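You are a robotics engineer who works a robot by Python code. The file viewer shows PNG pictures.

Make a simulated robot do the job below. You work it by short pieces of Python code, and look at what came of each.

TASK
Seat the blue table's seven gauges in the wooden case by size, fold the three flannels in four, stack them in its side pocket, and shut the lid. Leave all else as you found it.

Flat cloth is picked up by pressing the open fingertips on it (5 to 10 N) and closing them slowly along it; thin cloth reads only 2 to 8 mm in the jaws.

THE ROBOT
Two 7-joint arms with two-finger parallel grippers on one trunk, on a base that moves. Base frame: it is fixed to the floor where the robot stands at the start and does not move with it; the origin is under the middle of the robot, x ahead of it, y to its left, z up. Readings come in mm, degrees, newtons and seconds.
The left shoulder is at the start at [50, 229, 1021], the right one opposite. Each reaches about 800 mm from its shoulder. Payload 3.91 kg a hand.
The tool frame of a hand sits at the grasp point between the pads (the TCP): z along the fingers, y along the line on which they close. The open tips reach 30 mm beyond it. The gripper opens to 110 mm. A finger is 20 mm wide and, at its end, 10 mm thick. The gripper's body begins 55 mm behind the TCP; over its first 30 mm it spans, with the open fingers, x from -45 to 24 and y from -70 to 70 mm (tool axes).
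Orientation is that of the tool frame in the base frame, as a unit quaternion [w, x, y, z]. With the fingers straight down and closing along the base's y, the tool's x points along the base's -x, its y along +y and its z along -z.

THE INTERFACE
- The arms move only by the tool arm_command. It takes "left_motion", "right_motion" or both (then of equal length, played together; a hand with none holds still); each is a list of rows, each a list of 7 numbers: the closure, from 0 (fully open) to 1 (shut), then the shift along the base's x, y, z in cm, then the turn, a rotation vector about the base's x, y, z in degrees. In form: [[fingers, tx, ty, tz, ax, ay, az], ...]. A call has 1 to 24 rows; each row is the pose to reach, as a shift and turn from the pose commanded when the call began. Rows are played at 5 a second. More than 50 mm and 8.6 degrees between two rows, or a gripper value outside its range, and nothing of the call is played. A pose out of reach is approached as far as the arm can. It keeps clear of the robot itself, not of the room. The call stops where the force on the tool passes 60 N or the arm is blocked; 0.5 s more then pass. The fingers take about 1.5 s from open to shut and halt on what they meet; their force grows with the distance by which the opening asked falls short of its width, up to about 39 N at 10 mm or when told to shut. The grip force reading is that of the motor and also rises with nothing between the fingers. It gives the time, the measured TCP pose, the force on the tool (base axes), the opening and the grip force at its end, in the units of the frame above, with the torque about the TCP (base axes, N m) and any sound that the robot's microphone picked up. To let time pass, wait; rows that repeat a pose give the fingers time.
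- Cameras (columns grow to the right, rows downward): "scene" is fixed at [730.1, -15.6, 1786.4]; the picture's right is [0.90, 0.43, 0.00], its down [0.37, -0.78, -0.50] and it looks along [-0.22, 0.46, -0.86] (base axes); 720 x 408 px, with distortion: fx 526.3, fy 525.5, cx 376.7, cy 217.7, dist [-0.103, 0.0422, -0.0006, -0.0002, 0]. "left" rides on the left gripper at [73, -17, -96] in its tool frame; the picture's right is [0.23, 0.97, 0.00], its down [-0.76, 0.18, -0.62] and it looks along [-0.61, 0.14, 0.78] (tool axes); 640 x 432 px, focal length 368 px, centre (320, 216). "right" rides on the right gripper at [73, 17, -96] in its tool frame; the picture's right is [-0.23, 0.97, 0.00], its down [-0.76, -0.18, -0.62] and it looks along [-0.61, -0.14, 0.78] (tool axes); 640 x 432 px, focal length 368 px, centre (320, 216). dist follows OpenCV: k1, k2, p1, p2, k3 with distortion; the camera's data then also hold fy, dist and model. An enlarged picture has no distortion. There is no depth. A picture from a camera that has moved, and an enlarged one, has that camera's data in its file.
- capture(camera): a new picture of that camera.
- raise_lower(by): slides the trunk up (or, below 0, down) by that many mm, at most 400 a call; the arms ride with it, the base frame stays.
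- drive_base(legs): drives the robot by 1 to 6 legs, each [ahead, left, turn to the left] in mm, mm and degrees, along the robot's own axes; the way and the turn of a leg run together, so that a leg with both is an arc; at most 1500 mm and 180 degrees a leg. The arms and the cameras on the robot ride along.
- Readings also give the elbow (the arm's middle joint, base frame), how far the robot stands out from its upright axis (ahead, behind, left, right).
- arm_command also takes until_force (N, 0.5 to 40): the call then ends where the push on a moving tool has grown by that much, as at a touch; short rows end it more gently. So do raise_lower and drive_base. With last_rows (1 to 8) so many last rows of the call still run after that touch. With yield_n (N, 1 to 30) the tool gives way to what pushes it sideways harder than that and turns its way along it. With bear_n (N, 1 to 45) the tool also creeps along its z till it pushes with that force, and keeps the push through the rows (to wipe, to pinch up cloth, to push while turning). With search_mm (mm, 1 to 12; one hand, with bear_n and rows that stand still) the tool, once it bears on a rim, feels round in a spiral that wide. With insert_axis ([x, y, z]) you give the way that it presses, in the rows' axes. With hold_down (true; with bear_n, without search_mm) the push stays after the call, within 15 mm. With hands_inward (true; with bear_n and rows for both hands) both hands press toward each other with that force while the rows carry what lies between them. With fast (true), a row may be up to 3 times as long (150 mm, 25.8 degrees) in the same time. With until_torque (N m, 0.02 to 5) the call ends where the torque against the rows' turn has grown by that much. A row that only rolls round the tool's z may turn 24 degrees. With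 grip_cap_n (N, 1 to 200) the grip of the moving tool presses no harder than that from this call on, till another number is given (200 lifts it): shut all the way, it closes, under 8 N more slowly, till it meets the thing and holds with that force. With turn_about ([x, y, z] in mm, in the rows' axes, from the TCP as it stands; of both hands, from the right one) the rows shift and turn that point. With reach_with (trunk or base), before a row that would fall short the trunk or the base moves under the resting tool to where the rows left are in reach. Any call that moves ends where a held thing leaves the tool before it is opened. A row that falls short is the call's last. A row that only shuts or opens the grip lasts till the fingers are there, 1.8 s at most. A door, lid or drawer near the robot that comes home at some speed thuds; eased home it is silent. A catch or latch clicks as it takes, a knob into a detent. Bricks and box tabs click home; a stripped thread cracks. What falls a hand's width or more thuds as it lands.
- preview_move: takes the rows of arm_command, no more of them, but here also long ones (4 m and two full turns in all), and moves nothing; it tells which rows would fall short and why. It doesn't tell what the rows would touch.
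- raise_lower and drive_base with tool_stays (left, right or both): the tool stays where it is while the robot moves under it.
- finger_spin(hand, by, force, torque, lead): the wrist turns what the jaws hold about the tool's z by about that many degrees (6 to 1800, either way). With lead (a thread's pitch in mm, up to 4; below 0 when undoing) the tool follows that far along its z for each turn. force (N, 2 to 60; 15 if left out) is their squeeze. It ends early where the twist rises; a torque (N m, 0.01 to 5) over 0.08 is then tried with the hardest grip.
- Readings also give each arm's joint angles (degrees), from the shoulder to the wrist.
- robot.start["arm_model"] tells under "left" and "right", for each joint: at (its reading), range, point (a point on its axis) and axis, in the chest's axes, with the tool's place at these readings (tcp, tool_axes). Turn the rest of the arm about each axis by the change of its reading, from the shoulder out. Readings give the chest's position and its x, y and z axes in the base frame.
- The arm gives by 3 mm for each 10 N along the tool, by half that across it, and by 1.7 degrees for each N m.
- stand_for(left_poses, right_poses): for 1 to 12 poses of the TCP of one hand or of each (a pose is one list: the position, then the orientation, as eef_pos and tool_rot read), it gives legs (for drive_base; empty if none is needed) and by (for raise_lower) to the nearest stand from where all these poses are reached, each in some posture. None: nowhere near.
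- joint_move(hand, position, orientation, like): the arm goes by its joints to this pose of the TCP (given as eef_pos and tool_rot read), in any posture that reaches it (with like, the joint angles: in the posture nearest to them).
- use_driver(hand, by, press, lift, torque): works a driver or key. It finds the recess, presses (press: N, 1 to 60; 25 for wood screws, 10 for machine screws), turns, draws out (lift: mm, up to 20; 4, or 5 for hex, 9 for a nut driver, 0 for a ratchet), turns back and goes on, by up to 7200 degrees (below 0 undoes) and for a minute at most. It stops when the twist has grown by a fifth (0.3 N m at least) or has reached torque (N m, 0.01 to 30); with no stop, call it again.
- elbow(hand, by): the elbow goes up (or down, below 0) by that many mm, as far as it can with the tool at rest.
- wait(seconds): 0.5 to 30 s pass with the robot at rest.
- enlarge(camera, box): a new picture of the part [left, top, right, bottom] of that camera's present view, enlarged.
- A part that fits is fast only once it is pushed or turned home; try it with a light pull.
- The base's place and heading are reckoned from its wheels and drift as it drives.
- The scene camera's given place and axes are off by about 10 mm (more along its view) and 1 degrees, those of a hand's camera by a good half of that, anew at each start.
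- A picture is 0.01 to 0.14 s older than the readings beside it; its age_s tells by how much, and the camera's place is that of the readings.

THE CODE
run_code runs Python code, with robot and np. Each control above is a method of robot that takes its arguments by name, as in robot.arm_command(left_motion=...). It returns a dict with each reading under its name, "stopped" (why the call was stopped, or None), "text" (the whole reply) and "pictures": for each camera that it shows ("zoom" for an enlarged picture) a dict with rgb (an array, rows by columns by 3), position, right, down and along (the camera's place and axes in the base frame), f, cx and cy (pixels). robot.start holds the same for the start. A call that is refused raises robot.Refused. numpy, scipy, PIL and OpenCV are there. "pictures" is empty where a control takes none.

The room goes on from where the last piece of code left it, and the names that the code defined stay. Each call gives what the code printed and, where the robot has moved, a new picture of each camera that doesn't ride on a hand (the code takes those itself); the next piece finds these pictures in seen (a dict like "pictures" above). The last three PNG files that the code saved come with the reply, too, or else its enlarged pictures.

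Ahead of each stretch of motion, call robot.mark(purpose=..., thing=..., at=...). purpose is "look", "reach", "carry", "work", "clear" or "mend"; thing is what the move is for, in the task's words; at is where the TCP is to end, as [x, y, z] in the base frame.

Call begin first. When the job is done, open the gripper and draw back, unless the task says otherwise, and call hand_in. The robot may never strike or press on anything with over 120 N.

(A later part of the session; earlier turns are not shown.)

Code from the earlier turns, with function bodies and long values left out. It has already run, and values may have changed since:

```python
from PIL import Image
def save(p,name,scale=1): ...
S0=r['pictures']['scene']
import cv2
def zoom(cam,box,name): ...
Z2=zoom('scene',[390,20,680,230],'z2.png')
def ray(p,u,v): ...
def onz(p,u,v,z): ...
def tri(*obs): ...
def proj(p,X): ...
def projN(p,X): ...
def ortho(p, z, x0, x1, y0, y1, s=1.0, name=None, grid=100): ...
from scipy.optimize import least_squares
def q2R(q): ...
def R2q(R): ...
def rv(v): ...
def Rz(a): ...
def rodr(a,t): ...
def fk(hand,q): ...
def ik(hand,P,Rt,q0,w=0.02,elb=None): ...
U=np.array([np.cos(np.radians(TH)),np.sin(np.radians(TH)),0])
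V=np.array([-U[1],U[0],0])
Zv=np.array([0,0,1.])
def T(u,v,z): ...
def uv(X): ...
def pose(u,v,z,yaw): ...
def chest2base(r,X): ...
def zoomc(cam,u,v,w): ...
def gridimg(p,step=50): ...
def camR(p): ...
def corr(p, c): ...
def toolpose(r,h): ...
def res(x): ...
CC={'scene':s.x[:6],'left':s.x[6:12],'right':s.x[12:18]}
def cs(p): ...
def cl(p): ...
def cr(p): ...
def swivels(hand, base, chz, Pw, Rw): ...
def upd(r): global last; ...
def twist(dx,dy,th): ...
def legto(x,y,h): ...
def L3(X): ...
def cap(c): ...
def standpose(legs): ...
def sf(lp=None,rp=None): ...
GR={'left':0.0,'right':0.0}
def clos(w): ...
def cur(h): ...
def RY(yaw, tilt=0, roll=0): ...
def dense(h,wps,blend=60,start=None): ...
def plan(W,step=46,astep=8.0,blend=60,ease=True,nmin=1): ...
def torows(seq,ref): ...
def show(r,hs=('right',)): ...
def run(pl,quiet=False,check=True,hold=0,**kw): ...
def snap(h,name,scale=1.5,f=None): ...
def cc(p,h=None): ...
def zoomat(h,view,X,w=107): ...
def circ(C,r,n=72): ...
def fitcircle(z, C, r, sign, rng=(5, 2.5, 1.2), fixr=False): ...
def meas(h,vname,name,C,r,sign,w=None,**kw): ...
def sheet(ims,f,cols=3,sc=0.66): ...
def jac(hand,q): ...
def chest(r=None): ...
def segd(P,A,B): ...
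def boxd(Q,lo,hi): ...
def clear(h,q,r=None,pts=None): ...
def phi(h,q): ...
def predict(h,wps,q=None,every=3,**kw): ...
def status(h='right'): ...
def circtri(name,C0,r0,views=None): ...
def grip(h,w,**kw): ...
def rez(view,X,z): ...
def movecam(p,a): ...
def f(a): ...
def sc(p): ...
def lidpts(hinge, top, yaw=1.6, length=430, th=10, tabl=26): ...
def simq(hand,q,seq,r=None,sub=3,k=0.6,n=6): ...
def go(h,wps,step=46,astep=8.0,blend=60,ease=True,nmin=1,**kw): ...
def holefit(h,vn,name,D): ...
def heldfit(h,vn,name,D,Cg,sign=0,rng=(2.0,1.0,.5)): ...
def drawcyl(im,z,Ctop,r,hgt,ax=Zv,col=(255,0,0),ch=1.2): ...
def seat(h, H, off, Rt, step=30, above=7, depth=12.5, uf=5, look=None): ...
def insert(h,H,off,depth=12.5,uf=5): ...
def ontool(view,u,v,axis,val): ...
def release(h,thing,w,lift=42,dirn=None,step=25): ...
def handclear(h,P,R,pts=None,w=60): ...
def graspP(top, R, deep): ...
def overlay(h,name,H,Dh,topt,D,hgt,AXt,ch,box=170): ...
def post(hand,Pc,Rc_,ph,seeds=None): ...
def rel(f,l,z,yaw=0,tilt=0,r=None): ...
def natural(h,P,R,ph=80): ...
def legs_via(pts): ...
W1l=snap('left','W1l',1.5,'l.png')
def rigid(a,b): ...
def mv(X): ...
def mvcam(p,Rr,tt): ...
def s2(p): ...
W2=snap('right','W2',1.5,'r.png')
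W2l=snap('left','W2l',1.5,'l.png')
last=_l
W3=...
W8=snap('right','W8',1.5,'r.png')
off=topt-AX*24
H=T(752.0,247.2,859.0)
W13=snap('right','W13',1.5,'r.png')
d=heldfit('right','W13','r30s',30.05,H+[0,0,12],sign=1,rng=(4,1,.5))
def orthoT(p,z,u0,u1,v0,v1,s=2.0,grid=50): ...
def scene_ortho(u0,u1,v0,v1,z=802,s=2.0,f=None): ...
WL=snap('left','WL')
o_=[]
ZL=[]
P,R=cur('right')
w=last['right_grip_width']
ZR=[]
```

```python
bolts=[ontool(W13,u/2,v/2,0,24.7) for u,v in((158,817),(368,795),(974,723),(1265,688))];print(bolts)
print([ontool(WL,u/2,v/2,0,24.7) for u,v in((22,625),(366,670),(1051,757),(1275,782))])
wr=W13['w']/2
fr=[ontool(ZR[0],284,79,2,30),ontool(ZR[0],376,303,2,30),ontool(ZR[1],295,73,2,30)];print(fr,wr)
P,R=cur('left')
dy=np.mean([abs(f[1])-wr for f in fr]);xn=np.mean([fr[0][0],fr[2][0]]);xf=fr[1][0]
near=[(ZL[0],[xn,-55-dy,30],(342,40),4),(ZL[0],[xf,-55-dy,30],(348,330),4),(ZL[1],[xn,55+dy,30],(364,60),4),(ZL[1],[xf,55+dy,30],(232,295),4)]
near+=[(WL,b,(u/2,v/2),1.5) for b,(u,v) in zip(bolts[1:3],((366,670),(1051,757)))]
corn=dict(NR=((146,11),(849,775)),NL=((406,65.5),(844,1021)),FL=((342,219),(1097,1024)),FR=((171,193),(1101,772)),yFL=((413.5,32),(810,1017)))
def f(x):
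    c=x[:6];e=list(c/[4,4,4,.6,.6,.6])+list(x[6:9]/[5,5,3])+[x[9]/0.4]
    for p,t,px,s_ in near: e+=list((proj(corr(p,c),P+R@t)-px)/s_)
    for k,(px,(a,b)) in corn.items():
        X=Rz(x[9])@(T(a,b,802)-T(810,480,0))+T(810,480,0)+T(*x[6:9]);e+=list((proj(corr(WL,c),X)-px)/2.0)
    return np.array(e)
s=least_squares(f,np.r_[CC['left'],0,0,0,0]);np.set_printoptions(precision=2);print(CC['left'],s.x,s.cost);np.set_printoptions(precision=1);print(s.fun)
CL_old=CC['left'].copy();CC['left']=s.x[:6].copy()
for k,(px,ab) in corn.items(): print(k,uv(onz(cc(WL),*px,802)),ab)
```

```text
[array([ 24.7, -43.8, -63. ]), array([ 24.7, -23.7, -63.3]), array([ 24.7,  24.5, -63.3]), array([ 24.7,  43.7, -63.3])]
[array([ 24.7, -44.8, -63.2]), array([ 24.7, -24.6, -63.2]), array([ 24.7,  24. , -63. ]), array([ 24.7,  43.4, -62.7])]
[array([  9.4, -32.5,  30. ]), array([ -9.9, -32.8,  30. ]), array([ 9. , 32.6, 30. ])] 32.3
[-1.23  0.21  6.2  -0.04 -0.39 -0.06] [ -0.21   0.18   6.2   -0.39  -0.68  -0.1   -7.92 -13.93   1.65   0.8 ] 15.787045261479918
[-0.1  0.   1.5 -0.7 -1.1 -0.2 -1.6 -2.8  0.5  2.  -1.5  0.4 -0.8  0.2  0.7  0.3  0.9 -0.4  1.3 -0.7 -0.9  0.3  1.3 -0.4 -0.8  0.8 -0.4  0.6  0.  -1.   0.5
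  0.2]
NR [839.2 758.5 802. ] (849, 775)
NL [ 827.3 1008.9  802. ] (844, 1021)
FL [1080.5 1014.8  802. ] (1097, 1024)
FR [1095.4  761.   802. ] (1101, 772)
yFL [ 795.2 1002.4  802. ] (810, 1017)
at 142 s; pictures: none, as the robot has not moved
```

```python
print('red NR',uv(onz(s2(Z2),86,342,802)),'NL',uv(onz(s2(Z2),130,191,802)),'FL',uv(onz(s2(Z2),322,226,802)))
GR['left']=0.0
def go2(W,step=46,astep=8.0,blend=60,ease=True,nmin=1,**kw): return run(plan(W,step,astep,blend,ease,nmin),**kw)
def predict2(W,every=3,**kw):
    pl=plan(W,**kw);o,Rc=chest();Q={}
    for h in pl: Q[h]=simq(h,last[h+'_joint angles'],pl[h])
    n=len(pl[list(pl)[0]])
    for i in range(n):
        if i%every==0 or i==n-1:
            for h in pl:
                q_=Q[h][i];s=pl[h][i];print(h,i,uv(s[0]),'err %.0f'%np.linalg.norm(Rc@fk(h,q_)[0]+o-s[0]),'phi %.0f'%phi(h,q_),'elb',uv(o+Rc@fk(h,q_)[2][3]),'clr',clear(h,q_),q_.round())
    return Q
Y0=0.8
robot.mark(purpose='reach',thing='red flannel',at=L3(T(800,518,832)))
W={'right':[(T(700,470,975),RY(-8,12),50),(T(790,522,905),RY(Y0),50)],'left':[(T(760,790,1000),RY(Y0,6),70),(T(782,692,905),RY(Y0),50)]}
Q=predict2(W,blend=70)
if min(clear('right',q).min() for q in Q['right'])>15:
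    r=go2(W,blend=70);status()
    F1r=snap('right','F1r');F1l=snap('left','F1l')
    Image.fromarray(gridimg(F1r)).resize((1280,864)).save('r.png');Image.fromarray(gridimg(F1l)).resize((1280,864)).save('l.png')
```

```text
red NR [563.7 480.  802. ] NL [556.1 725.8 802. ] FL [808.4 736.5 802. ]
right 0 [716.3 280.2 944.5] err 0 phi 72 elb [ 416.4  143.4 1253.1] clr [438.9 426.1 199.4  69.3] [  84.   91. -118.  126. -142.   50. -108.]
left 0 [ 746.   903.6 1071.4] err 0 phi 81 elb [ 568.1 1165.6 1299.4] clr [650.2 760.7 486.5 425.1] [ 103.   57. -106.  125.  -98.   77. -112.]
right 3 [705.5 407.3 964.8] err 0 phi 80 elb [ 516.7  165.9 1242.2] clr [339.5 326.5 187.1  91.4] [  83.   72. -110.  134. -129.   70.  -98.]
left 3 [ 755.5  827.8 1023.2] err 0 phi 80 elb [ 635.7 1104.9 1279.4] clr [647.4 677.6 397.5 345. ] [  95.   41. -106.  117. -100.   75. -102.]
right 6 [749.4 498.5 936.6] err 0 phi 83 elb [ 619.8  237.3 1219.1] clr [233.7 220.7 117.3  57.2] [  80.   49. -105.  115. -112.   72. -104.]
left 6 [772.1 736.2 947.9] err 0 phi 82 elb [ 685.1 1011.8 1228.8] clr [577.4 564.4 285.4 246.8] [  84.   21. -106.   99. -101.   72. -100.]
right 8 [790. 522. 905.] err 0 phi 83 elb [ 649.6  277.9 1200.4] clr [200.8 187.8  73.9  31.9] [  77.   39. -103.   98. -104.   70. -117.]
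left 8 [782. 692. 905.] err 0 phi 84 elb [ 692.4  960.6 1196.1] clr [520.5 507.5 232.9 199.7] [  78.   12. -106.   85. -100.   71. -104.]
right t 144.0 tcp [790.2 521.3 905. ] yaw 1.1 z [  -0.4    0.  -100. ] F [0.3, -0.3, 0.6] w 51.2 gf 0.2 elb [ 653.5  280.9 1212. ] q [  79.2   38.3 -107.3   97.8 -102.3   67.8 -116.8] chz 1265.9
left t 144.0 tcp [781.4 692.  904.9] yaw 0.6 z [   0.     0.2 -100. ] F [0.2, 0.0, -0.1] w 49.6 gf 0.0 elb [ 694.4  957.7 1204. ] q [  79.6   11.  -108.2   84.6  -98.9   69.4 -103.6] chz 1265.9
   > left joints allow a turn about the tool's z of: [70.0, -280.0]
   > right joints allow a turn about the tool's z of: [290.0, -50.0]
phi 80 clr [202.4 189.4  72.6  30.6]
at 144 s; pictures: scene, r.png, l.png
```

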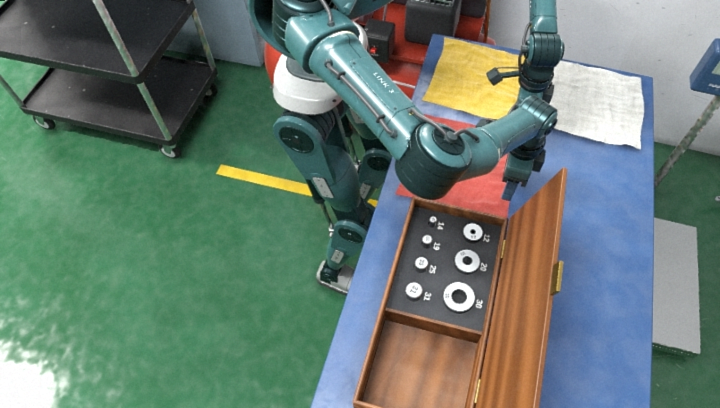

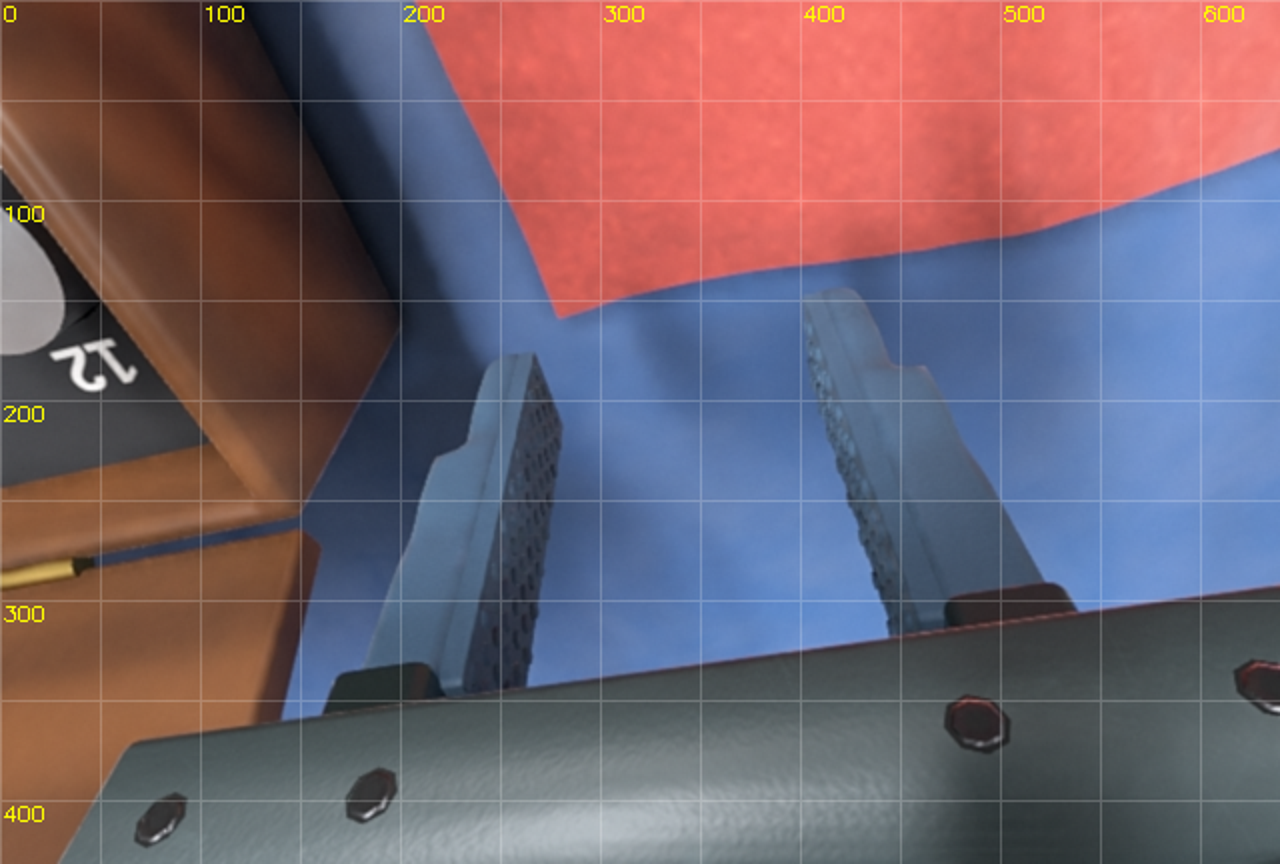

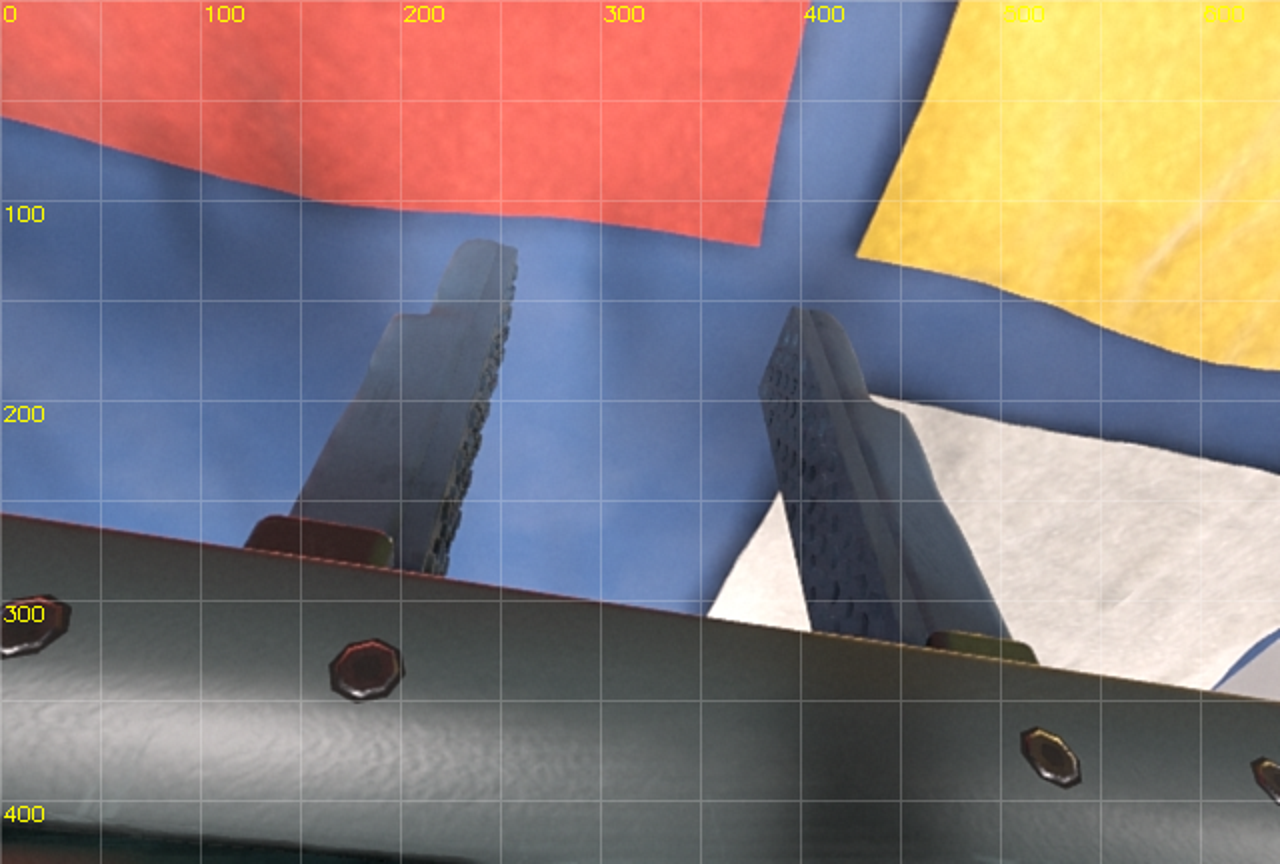

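```python
for z in(802,805):
    print(z,'R corner',uv(onz(cc(F1r),279.5,159,z)),'edge',[uv(onz(cc(F1r),*p,z))[:2] for p in((330,144),(400,133),(517,116),(639,75))],'side',uv(onz(cc(F1r),213,15,z)))
    print(z,'L corner',uv(onz(cc(F1l),379.5,123,z)),'edge',[uv(onz(cc(F1l),*p,z))[:2] for p in((300,111),(230,106),(160,101),(0,58))],'side',uv(onz(cc(F1l),401,15,z)),'yellow',uv(onz(cc(F1l),428,128,z)))
print('tri yellow FR',uv(tri((cc(F1l),428,128),(cc(W1l),296/1.5,47/1.5))[0]),'red FR',uv(tri((cc(F1r),279.5,159),(cc(W3),396/1.5,201/1.5))[0]))
print('case corner',uv(onz(cc(F1r),200,162,801)),'lid',uv(onz(cc(F1r),151,265,886)))
za=zoomc('right',285,150,107);zb=zoomc('left',400,120,107)
sheet([za['rgb'].astype(np.uint8),zb['rgb'].astype(np.uint8)],'a.png',2,1)
```

```text
802 R corner [813.5 483.7 802. ] edge [array([810.4, 515.5]), array([812.4, 556.1]), array([816.4, 620.5]), array([806.9, 679.7])] side [732.2 475.3 802. ]
802 L corner [792.2 727.4 802. ] edge [array([795.8, 682.7]), array([802., 645.]), array([808. , 607.8]), array([803.9, 529.9])] side [738.6 719.3 802. ] yellow [788.7 755.  802. ]
805 R corner [811.9 484.5 805. ] edge [array([808.9, 515.8]), array([810.8, 555.8]), array([814.8, 619.1]), array([805.5, 677.4])] side [731.9 476.2 805. ]
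805 L corner [791.  726.6 805. ] edge [array([794.5, 682.5]), array([800.6, 645.4]), array([806.5, 608.9]), array([802.5, 532.1])] side [738.2 718.7 805. ] yellow [787.5 753.8 805. ]
tri yellow FR [790.3 754.4 806.4] red FR [810.  485.4 808.6]
case corner [805.3 435.4 801. ] lid [807.4 435.5 886. ]
at 144 s; pictures: a.png
```

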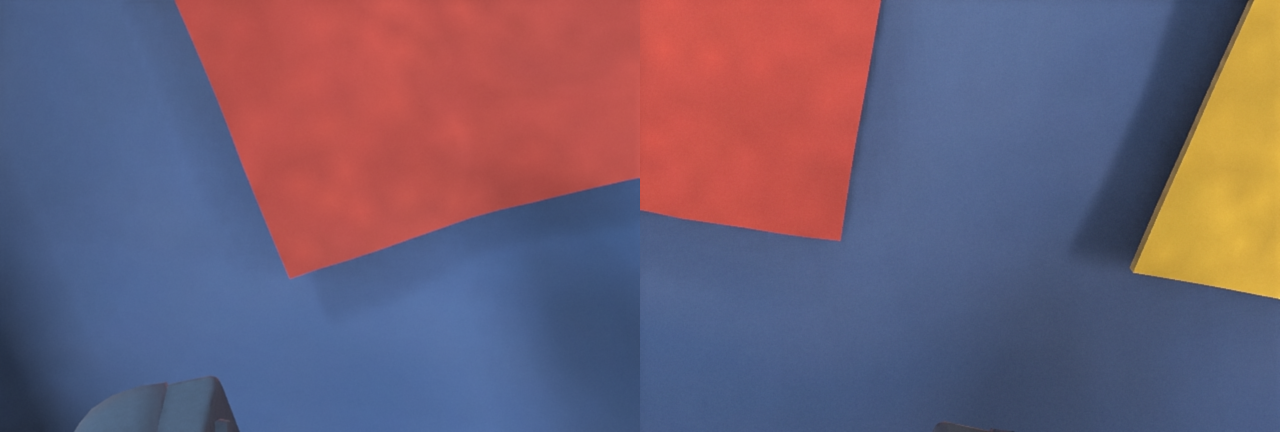

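```python
PRc=T(797,521,0);PLc=T(782,690,0)
r=go2({'right':[(PRc+[0,0,841],RY(Y0),50)],'left':[(PLc+[0,0,841],RY(Y0),50)]},step=30)
status()
def still(hs,gs): return {h+'_motion':[[g,0,0,0,0,0,0] for g in gs] for h in hs}
robot.mark(purpose='work',thing='red flannel',at=L3(PRc+[0,0,832]))
try:
    r=upd(robot.arm_command(**still(('left','right'),[clos(50)]*5),bear_n=7));show(r,('right','left'))
except robot.Refused as e: print('refused',e)
F2r=snap('right','F2r');F2l=snap('left','F2l')
sheet([F2l['rgb'].astype(np.uint8),F2r['rgb'].astype(np.uint8)],'a.png',2,1)
```

```text
right t 145.3 tcp [797.2 520.6 840.5] yaw 1.0 z [  -0.2    0.2 -100. ] F [0.2, -0.3, 0.8] w 51.2 gf 0.1 elb [ 659.1  300.2 1181.9] q [  73.7   33.9 -110.5   88.6 -104.6   60.7 -119.1] chz 1263.5
left t 145.3 tcp [783.  690.3 841.2] yaw 0.7 z [   0.2    0.4 -100. ] F [0.3, -0.3, -0.1] w 49.6 gf 0.1 elb [ 686.4  940.9 1165.9] q [  73.     7.8 -111.    76.1 -102.3   64.2 -106.1] chz 1263.5
   > left joints allow a turn about the tool's z of: [60.0, -310.0]
   > right joints allow a turn about the tool's z of: [300.0, -50.0]
phi 77 clr [186.  173.   55.9  27.2]
right t 146.7 tcp [797.2 521.5 835.4] yaw 0.6 z [   0.     0.4 -100. ] F [0.0, -0.8, 5.9] w 48.3 gf 0.5 elb [ 658.3  302.6 1178. ] q [  72.9   33.5 -110.5   87.7 -104.9   60.1 -118.8] chz 1263.7
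left t 146.7 tcp [782.1 690.2 828.6] yaw 1.1 z [   0.2    0.2 -100. ] F [0.0, 0.1, 4.0] w 49.6 gf 0.2 elb [ 684.7  937.  1158.9] q [  71.6    7.1 -111.4   74.1 -102.9   63.1 -106.2] chz 1263.7
   > left_mean force: [0.37, -0.51, 0.6]
   > right_mean force: [0.11, -0.61, 3.79]
   > left joints allow a turn about the tool's z of: [60.0, -310.0]
   > right joints allow a turn about the tool's z of: [300.0, -50.0]
at 147 s; pictures: scene, a.png
```

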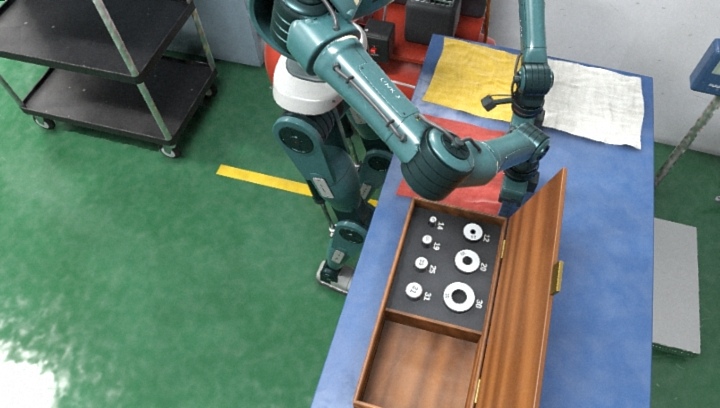

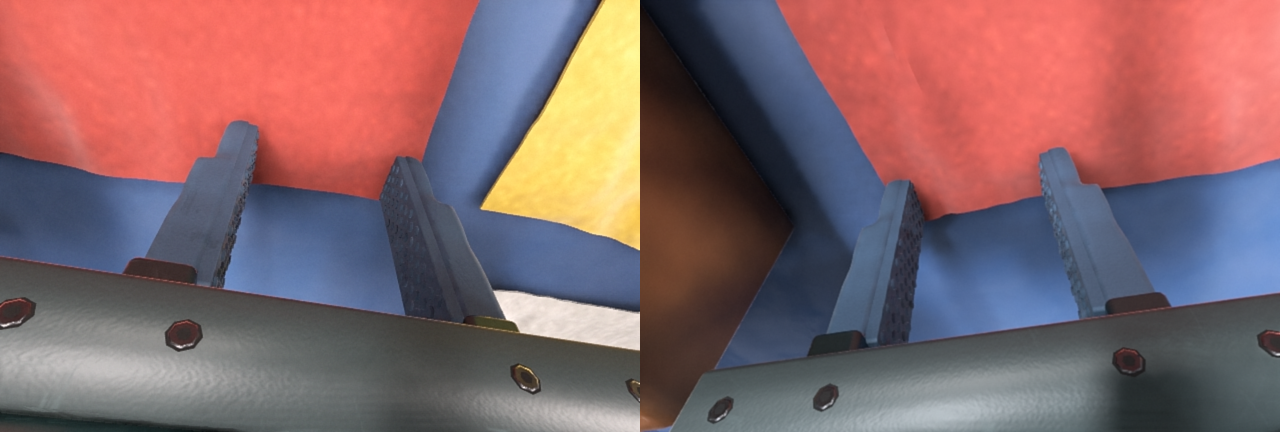

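```python
gs=[clos(50)]*2+[clos(w) for w in(44,38,32,26,20,14,7,0)]+[1.0]*2
r=upd(robot.arm_command(**still(('left','right'),gs),bear_n=7));show(r,('right','left'))
GR['left']=GR['right']=1.0
F3r=snap('right','F3r');F3l=snap('left','F3l')
za=zoomc('left',320,160,200);zb=zoomc('right',330,180,200)
sheet([F3l['rgb'].astype(np.uint8),F3r['rgb'].astype(np.uint8),za['rgb'].astype(np.uint8),zb['rgb'].astype(np.uint8)],'a.png',2,1)
```

```text
right t 151.2 tcp [796.5 527.1 838.6] yaw 1.0 z [   0.6    2.  -100. ] F [-2.8, 8.2, 9.4] w 3.6 gf 38.9 elb [ 658.2  302.3 1178.9] q [  73.1   33.6 -110.2   88.5 -105.    59.7 -118.6] chz 1263.6
left t 151.2 tcp [781.9 684.9 829.4] yaw 1.0 z [   0.2   -2.  -100. ] F [1.5, -8.4, 6.6] w 6.0 gf 27.6 elb [ 683.7  937.2 1158. ] q [  71.3    7.1 -111.    74.1 -102.8   62.2 -106.5] chz 1263.6
   > left_mean force: [0.68, -4.06, 6.71]
   > right_mean force: [-0.46, 3.02, 7.37]
   > left joints allow a turn about the tool's z of: [60.0, -310.0]
   > right joints allow a turn about the tool's z of: [300.0, -50.0]
at 151 s; pictures: scene, a.png
```

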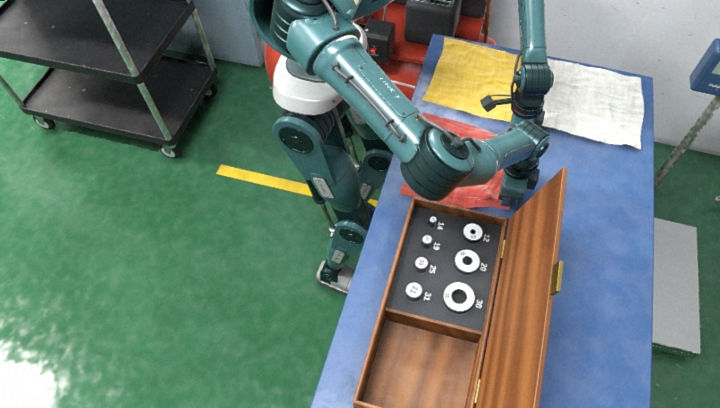

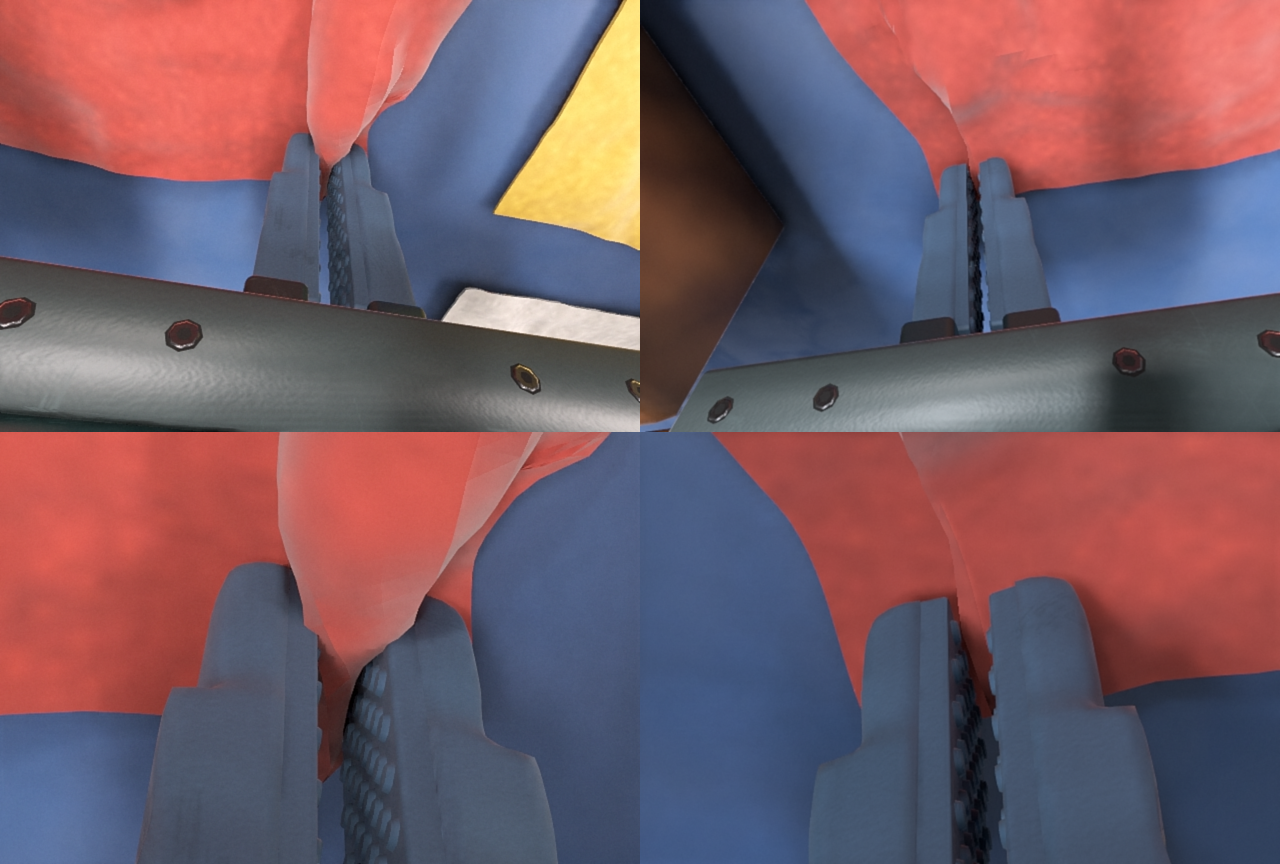

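```python
def run(pl,quiet=False,check=True,hold=0,ref=None,**kw):
    hs=list(pl);pl={h:list(s)+[s[-1]]*hold for h,s in pl.items()};n=len(pl[hs[0]]);ref=dict(ref) if ref else {h:cur(h) for h in hs}
    k=int(np.ceil(n/24));cuts=[round(i*n/k) for i in range(k+1)]
    for a,b in zip(cuts[:-1],cuts[1:]):
        rows={h+'_motion':torows(pl[h][a:b],ref[h]) for h in hs}
        if check:
            pv=robot.preview_move(**rows)
            if 'every row is in reach' not in pv['text']: print('PREVIEW:',pv['text']);return None
        r=upd(robot.arm_command(**rows,**kw))
        for h in hs: ref[h]=pl[h][b-1][:2];GR[h]=pl[h][b-1][2]
        if r['stopped']: break
    if not quiet or r['stopped']: show(r,hs)
    return r
def pv(pl,ref=None): 
    print(robot.preview_move(**{h+'_motion':torows(pl[h],(ref or {h:cur(h)})[h]) for h in pl})['text'])
ZC={'right':835.4,'left':828.6}   # TCP height with fingertips on one layer
ref={'right':(T(797.2,521.3,835),RY(Y0)),'left':(T(782.3,690.2,827),RY(Y0))}
def arcpts(s,Hh=98):
    return np.where(s<.5,Hh*np.sin(np.pi*s)**1.0,Hh*np.sin(np.pi*s)**0.7)
A={'right':T(797,531,ZC['right']),'left':T(782,681,ZC['left'])};B={'right':T(574,528,ZC['right']+6),'left':T(556,677,ZC['left']+6)}
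def foldrows(A,B,ss,R0f,Hh=98):
    return {h:[(A[h]+(B[h]-A[h])*s+Zv*float(arcpts(np.array(s),Hh)),R0f(h,s),1.0) for s in ss] for h in A}
full=foldrows(A,B,np.linspace(0.05,1,20),lambda h,s:RY(Y0))
pv(full,ref)
pl=foldrows(A,B,[0.015,0.06,0.13,0.21,0.29,0.37,0.44,0.49],lambda h,s:RY(Y0))
r=run(pl,ref=ref)
F4r=snap('right','F4r');F4l=snap('left','F4l')
zs=zoomc('scene',460,150,200)
sheet([F4l['rgb'].astype(np.uint8),F4r['rgb'].astype(np.uint8)],'a.png',2,1);save(zs,'b.png',1.3)
```

```text
every row is in reach
right t 153.2 tcp [688.1 530.2 935.4] yaw 0.9 z [   0.3    1.  -100. ] F [-0.5, 3.1, 0.2] w 1.9 gf 38.5 elb [ 632.2  250.  1223.1] q [  81.6   45.4 -109.6  122.9 -109.7   71.7  -98.3] chz 1263.7
left t 153.2 tcp [671.4 677.9 927.3] yaw 1.1 z [  -0.1   -0.8 -100. ] F [1.2, -3.7, -0.3] w 2.7 gf 15.1 elb [ 694.4  964.8 1209.1] q [  81.1   12.4 -109.1  108.  -105.4   72.6  -80.6] chz 1263.7
   > left joints allow a turn about the tool's z of: [90.0, -280.0]
   > right joints allow a turn about the tool's z of: [280.0, -80.0]
at 153 s; pictures: scene, a.png, b.png
```

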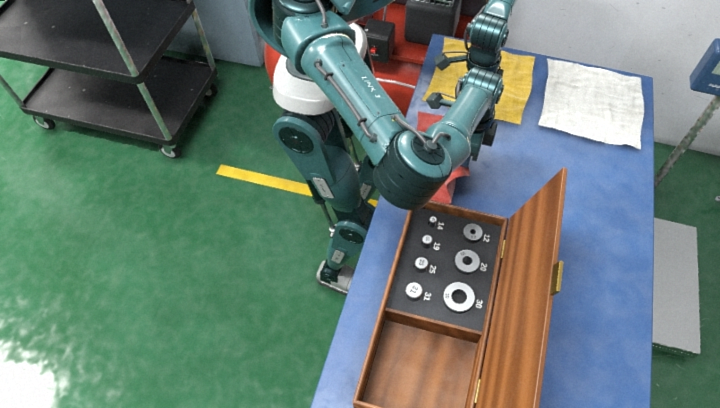

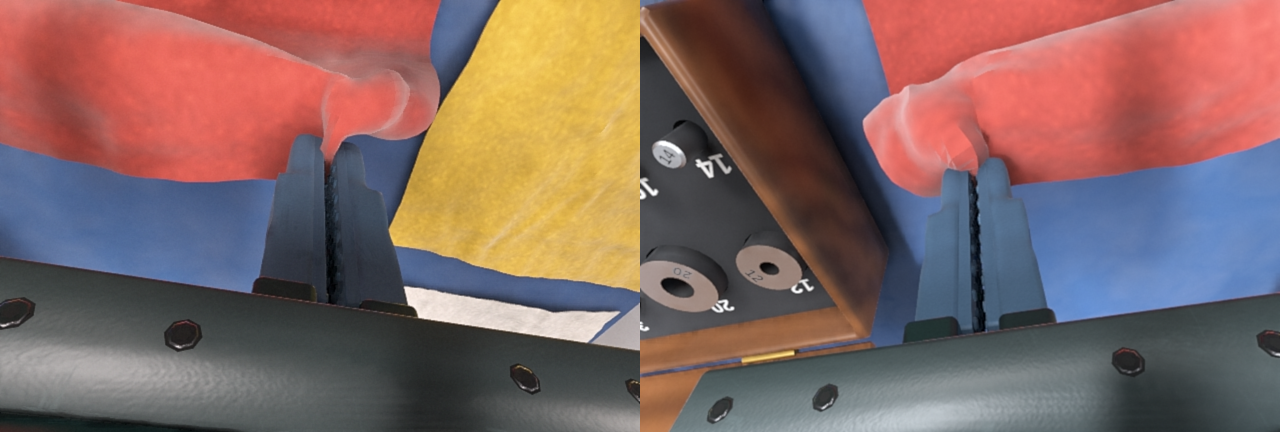

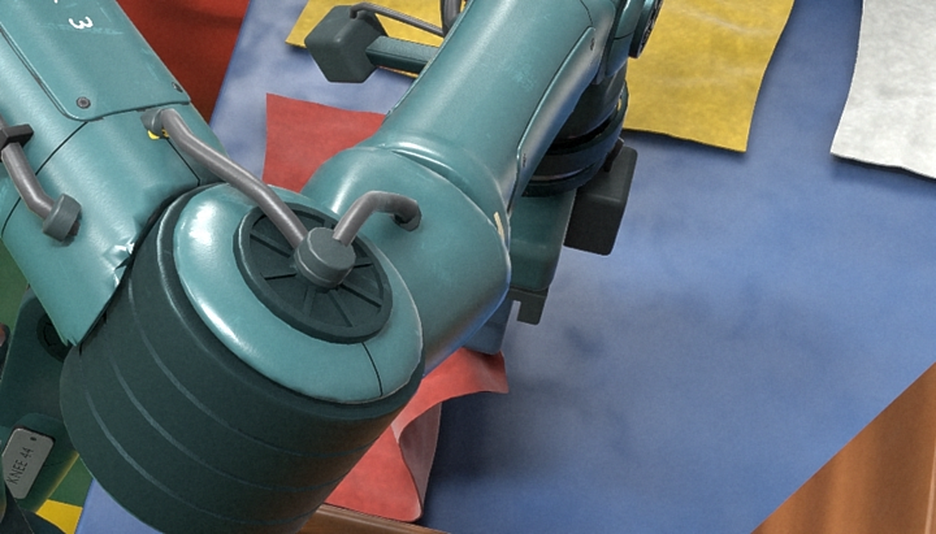

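```python
ZTIP={'right':805.4,'left':798.6}
def tip(h,u,v,dz,R): return T(u,v,ZTIP[h]+dz)-R@[0,0,30]
GR['left']=GR['right']=1.0
R1_=RY(Y0,12);R2_=RY(Y0,24)
W={'right':[(tip('right',655,533,80,R1_),R1_),(tip('right',622,533,36,R2_),R2_)],'left':[(tip('left',638,674,80,R1_),R1_),(tip('left',604,674,36,R2_),R2_)]}
r=go2(W,step=20,astep=5,blend=25)
def look2(n,zs=True):
    a=snap('left',n+'l');b=snap('right',n+'r')
    sheet([gridimg(a),gridimg(b)],'a.png',2,1);return a,b
F5l,F5r=look2('F5')
im,zp=scene_ortho(520,850,430,800,s=2.5,f='b.png')
```

```text
right t 155.2 tcp [608.9 532.  868.6] yaw 0.3 z [ 40.6  -0.6 -91.4] F [0.2, -0.6, 0.9] w 1.9 gf 38.6 elb [ 650.1  290.4 1175. ] q [  73.1   35.3 -135.1  135.2 -163.8   79.7  -55.8] chz 1264.3
left t 155.2 tcp [591.9 674.4 862.5] yaw 1.1 z [ 40.5   1.4 -91.4] F [-0.1, -0.5, 0.2] w 2.7 gf 14.3 elb [ 682.3  892.8 1151.9] q [  71.    -1.4 -126.8  117.1 -142.9   86.3  -44.8] chz 1264.3
   > left joints allow a turn about the tool's z of: [150.0, -240.0]
   > right joints allow a turn about the tool's z of: [230.0, -130.0]
at 155 s; pictures: scene, a.png, b.png
```

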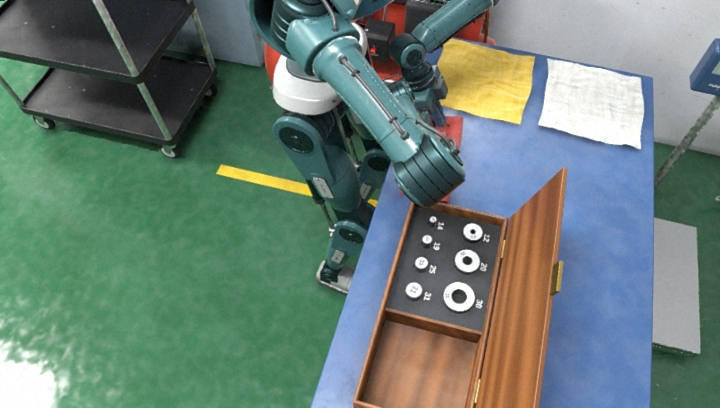

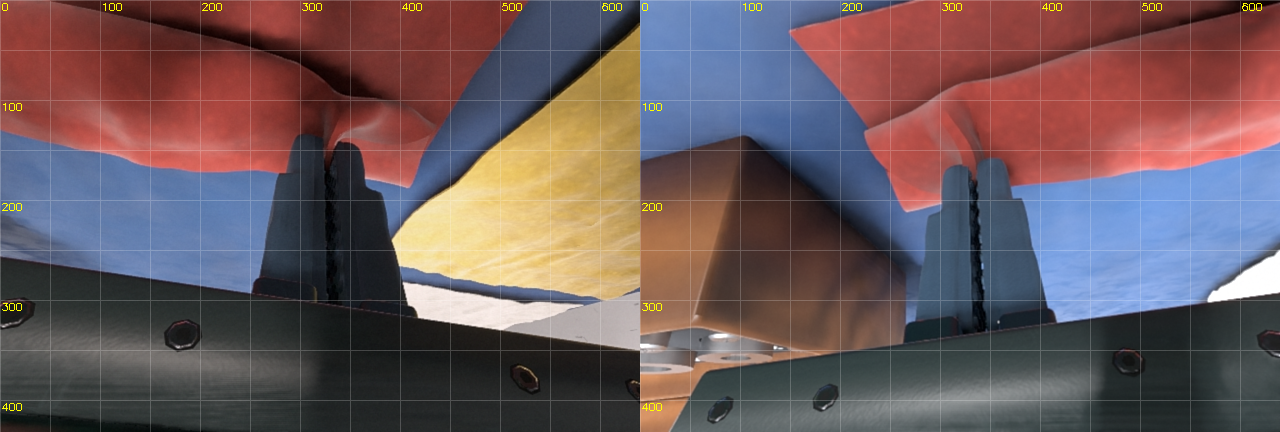

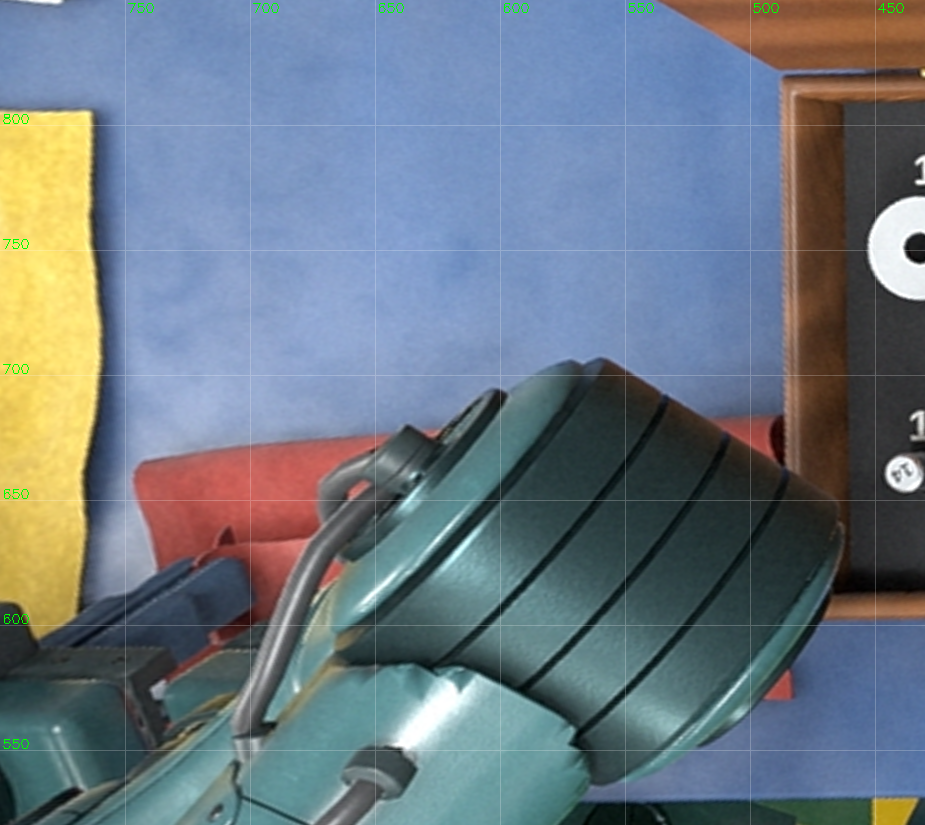

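```python
print('NR',uv(onz(cc(F5r),150,31,806)))
W={'right':[(tip('right',634,533,30,R2_),R2_)],'left':[(tip('left',619,674,30,R2_),R2_)]}
r=go2(W,step=8,quiet=True)
robot.mark(purpose='clear',thing='red flannel',at=L3(T(625,530,935)))
g=clos(36);Rm=RY(Y0,8)
pl={}
for h,(u_,v_) in dict(right=(634,533),left=(619,674)).items():
    P,R=cur(h)
    pl[h]=[(P,R,clos(18)),(P,R,g),(P+[0,0,8],R,g),(tip(h,u_,v_,62,RY(Y0,20)),RY(Y0,20),g),(tip(h,u_,v_,92,RY(Y0,14)),RY(Y0,14),g),(tip(h,u_,v_,112,Rm),Rm,g)]
r=run(pl)
F6l,F6r=look2('F6')
im,zp=scene_ortho(500,850,430,800,s=2.3,f='b.png')
```

```text
NR [564.9 482.8 806. ]
right t 158.6 tcp [630.2 533.3 947.1] yaw 1.2 z [ 13.6  -0.  -99.1] F [0.3, -0.4, 0.5] w 35.9 gf 0.0 elb [ 642.8  259.4 1252. ] q [  89.8   42.9 -123.1  138.6 -124.3   70.6  -76.7] chz 1263.5
left t 158.6 tcp [615.2 674.1 940.2] yaw 0.7 z [ 14.2   0.1 -99. ] F [0.5, -0.6, 0.3] w 35.7 gf 0.0 elb [ 697.5  941.2 1210.9] q [  81.6    7.9 -111.6  120.9 -116.9   79.1  -61.6] chz 1263.5
   > left joints allow a turn about the tool's z of: [120.0, -260.0]
   > right joints allow a turn about the tool's z of: [290.0, -110.0]
at 159 s; pictures: scene, a.png, b.png
```

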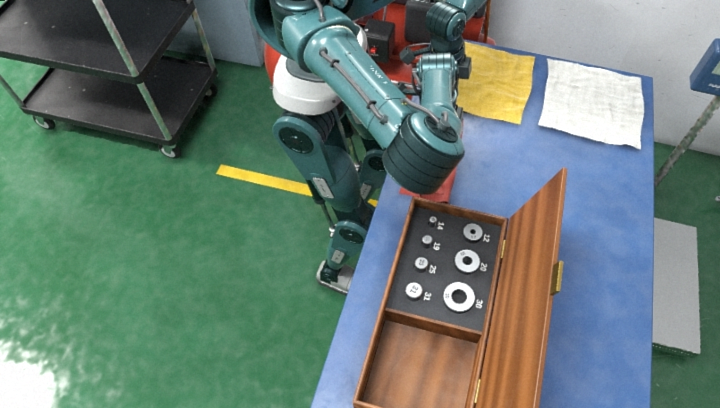

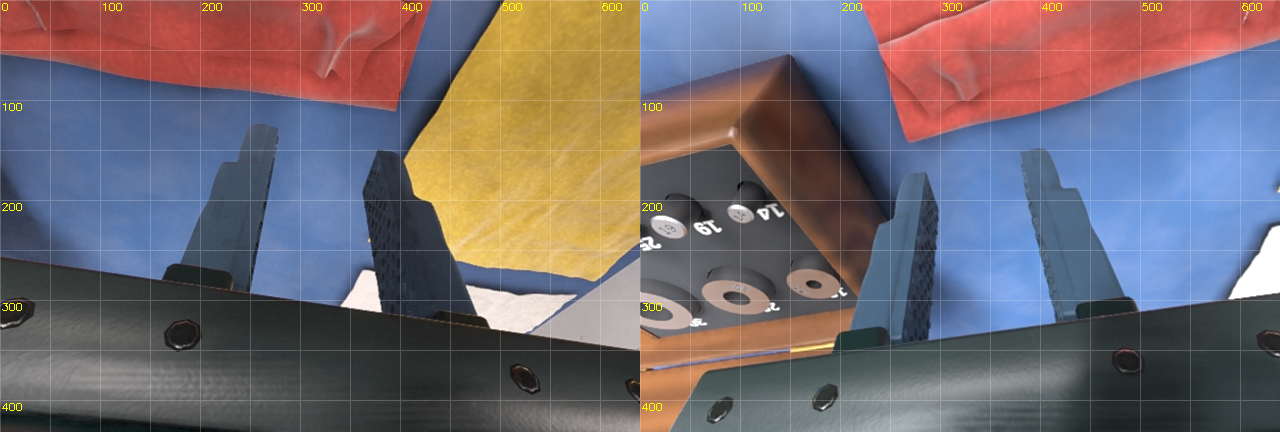

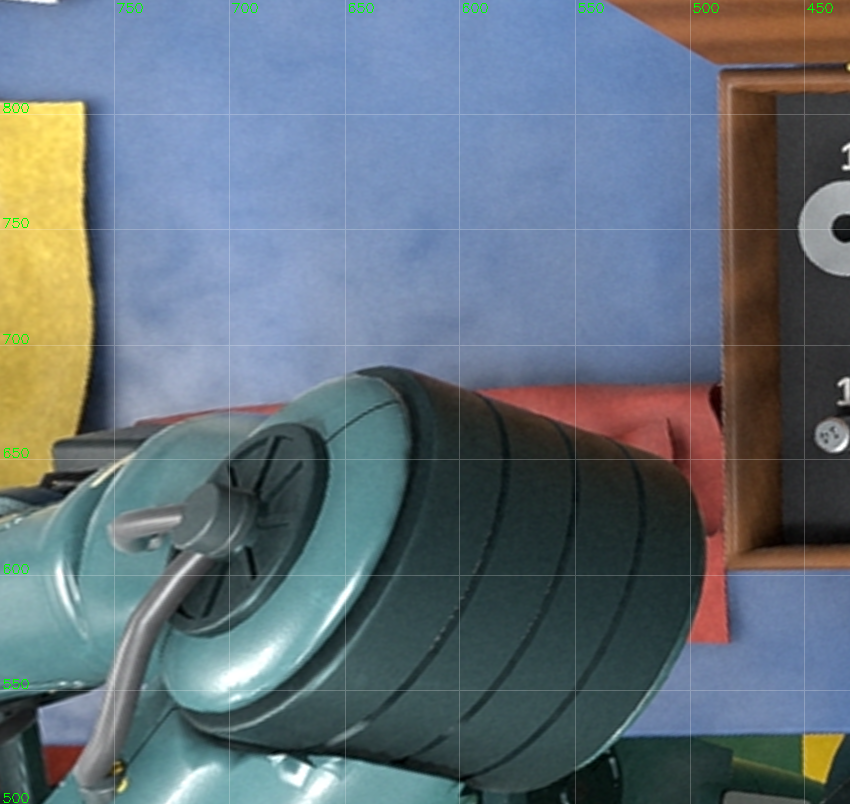

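```python
za=zoomc('left',300,70,320);zb=zoomc('right',370,80,320)
for z,h in((za,'left'),(zb,'right')): z['hand']=h
def enh(im):
    im=im.astype(np.float32);bl=cv2.GaussianBlur(im,(0,0),12);return np.clip(bl+(im-bl)*2.5,0,255).astype(np.uint8)
sheet([enh(za['rgb']),enh(zb['rgb'])],'a.png',2,1)
o1=orthoT(cc(F6r),815,560,720,440,700,3.5);o2=orthoT(cc(F6l),808,545,705,520,780,3.5)
Image.fromarray(np.vstack([enh(o1),enh(o2)])).save('b.png')
```

```text
at 159 s; pictures: a.png, b.png
```

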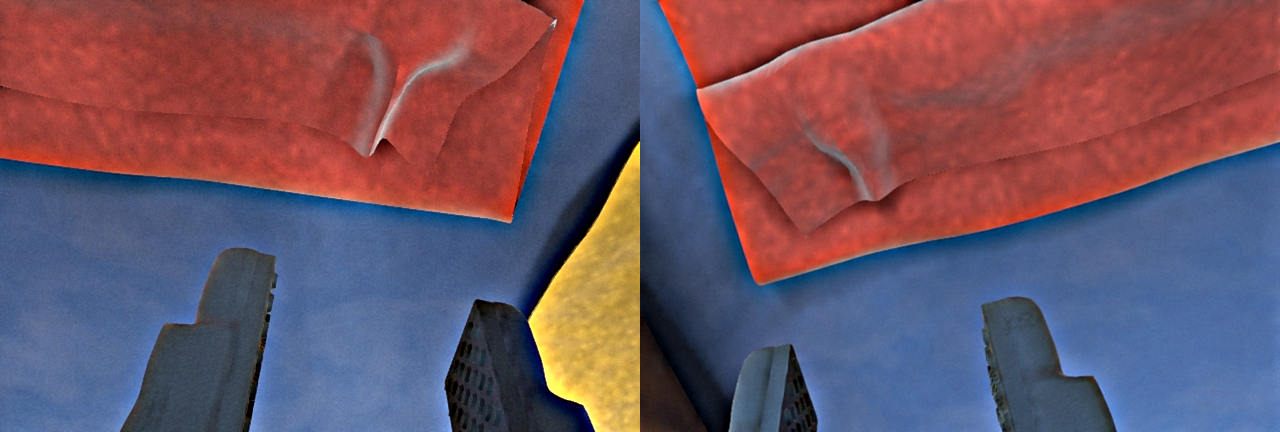

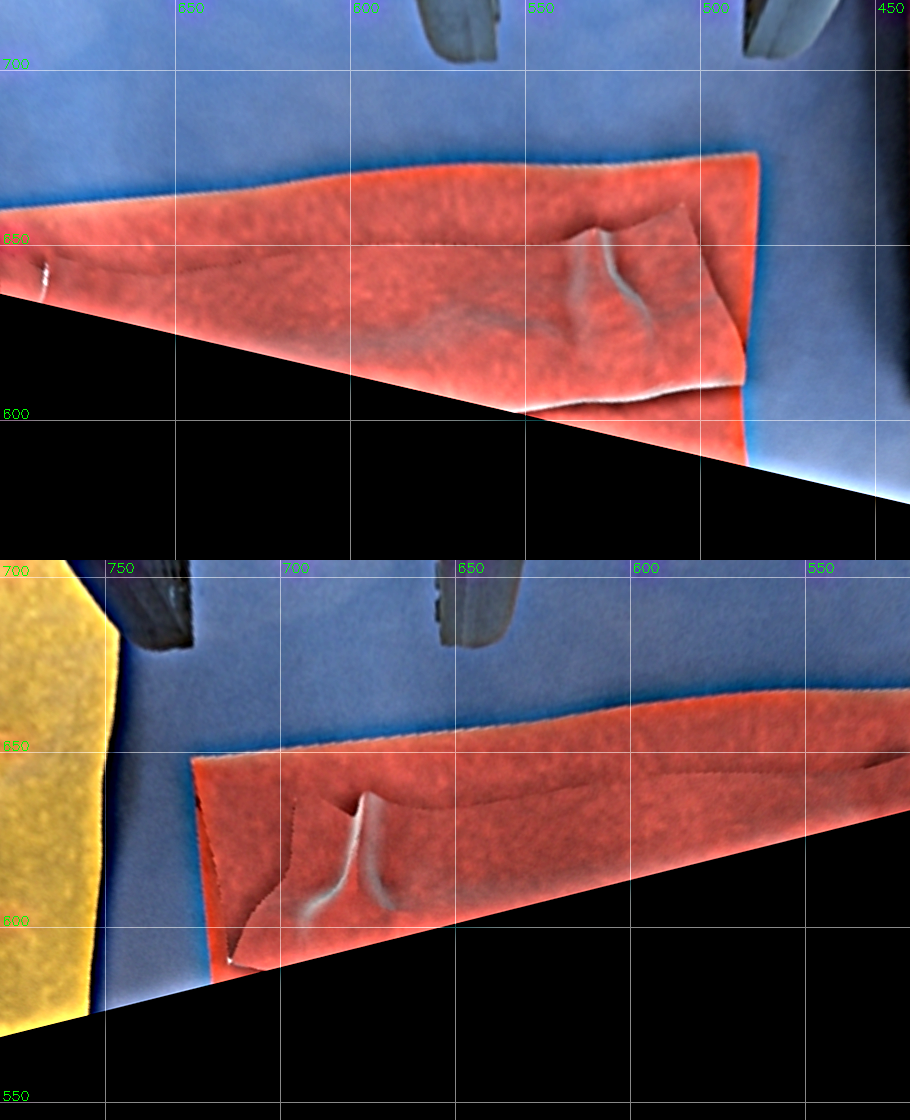

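```python
Rn=RY(Y0,-48)
robot.mark(purpose='mend',thing='red flannel',at=L3(tip('right',645,529,14,Rn)))
W={'right':[(tip('right',652,529,62,Rn),Rn,32)],'left':[(tip('left',634,676,62,Rn),Rn,32)]}
Q=predict2(W,every=4)
if min(clear('right',q).min() for q in Q['right'])>20:
    r=go2(W);status()
    F7l,F7r=look2('F7')
    za2=zoomc('left',320,130,300);zb2=zoomc('right',330,150,300)
    for z,h in((za2,'left'),(zb2,'right')): z['hand']=h
    sheet([gridimg(dict(rgb=enh(za2['rgb']))),gridimg(dict(rgb=enh(zb2['rgb'])))],'b.png',2,1)
```

```text
right 0 [633.2 533.1 943. ] err 0 phi 76 elb [ 641.   256.7 1248.5] clr [228.5 215.5 216.2 173.9] [  89.   44. -121.  136. -119.   70.  -82.]
left 0 [618.  674.2 936.1] err 0 phi 86 elb [ 696.6  948.3 1207.5] clr [510.2 497.2 318.5 263.9] [  81.    9. -111.  119. -113.   77.  -66.]
right 4 [655.3 531.1 913.2] err 0 phi 78 elb [ 650.   273.8 1216. ] clr [206.4 193.4 119.9 117.3] [  81.   40. -113.  110.  -84.   74. -113.]
left 4 [638.6 675.4 906.3] err 0 phi 91 elb [ 683.7  962.9 1166.1] clr [520.1 507.1 243.9 223. ] [  72.   12. -104.   96.  -85.   77.  -98.]
right 8 [674.3 529.3 887.5] err 0 phi 79 elb [ 664.2  320.1 1166. ] clr [174.3 161.3  48.7  56.8] [  71.   30. -108.   81.  -65.   91. -132.]
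left 8 [656.3 676.3 880.7] err 0 phi 95 elb [ 669.6  925.2 1122.3] clr [484.7 471.7 210.5 194.4] [  64.    5. -100.   66.  -67.   92. -121.]
right t 160.9 tcp [673.5 529.3 887.4] yaw 0.8 z [-74.5  -1.3 -66.7] F [0.4, 0.3, -0.4] w 32.8 gf 0.1 elb [ 673.8  328.1 1184. ] q [  75.3   28.1 -115.8   81.   -59.9   87.1 -134.4] chz 1264.0
left t 160.9 tcp [655.7 676.  881. ] yaw 0.7 z [-74.6  -0.9 -66.6] F [0.1, -0.8, 0.0] w 32.6 gf 0.1 elb [ 670.4  924.4 1125.1] q [  64.     5.  -101.1   66.2  -66.4   91.3 -120.9] chz 1264.0
   > left joints allow a turn about the tool's z of: [50.0, -310.0]
   > right joints allow a turn about the tool's z of: [320.0, -40.0]
phi 72 clr [173.1 160.1  49.6  57.7]
at 161 s; pictures: scene, a.png, b.png
```

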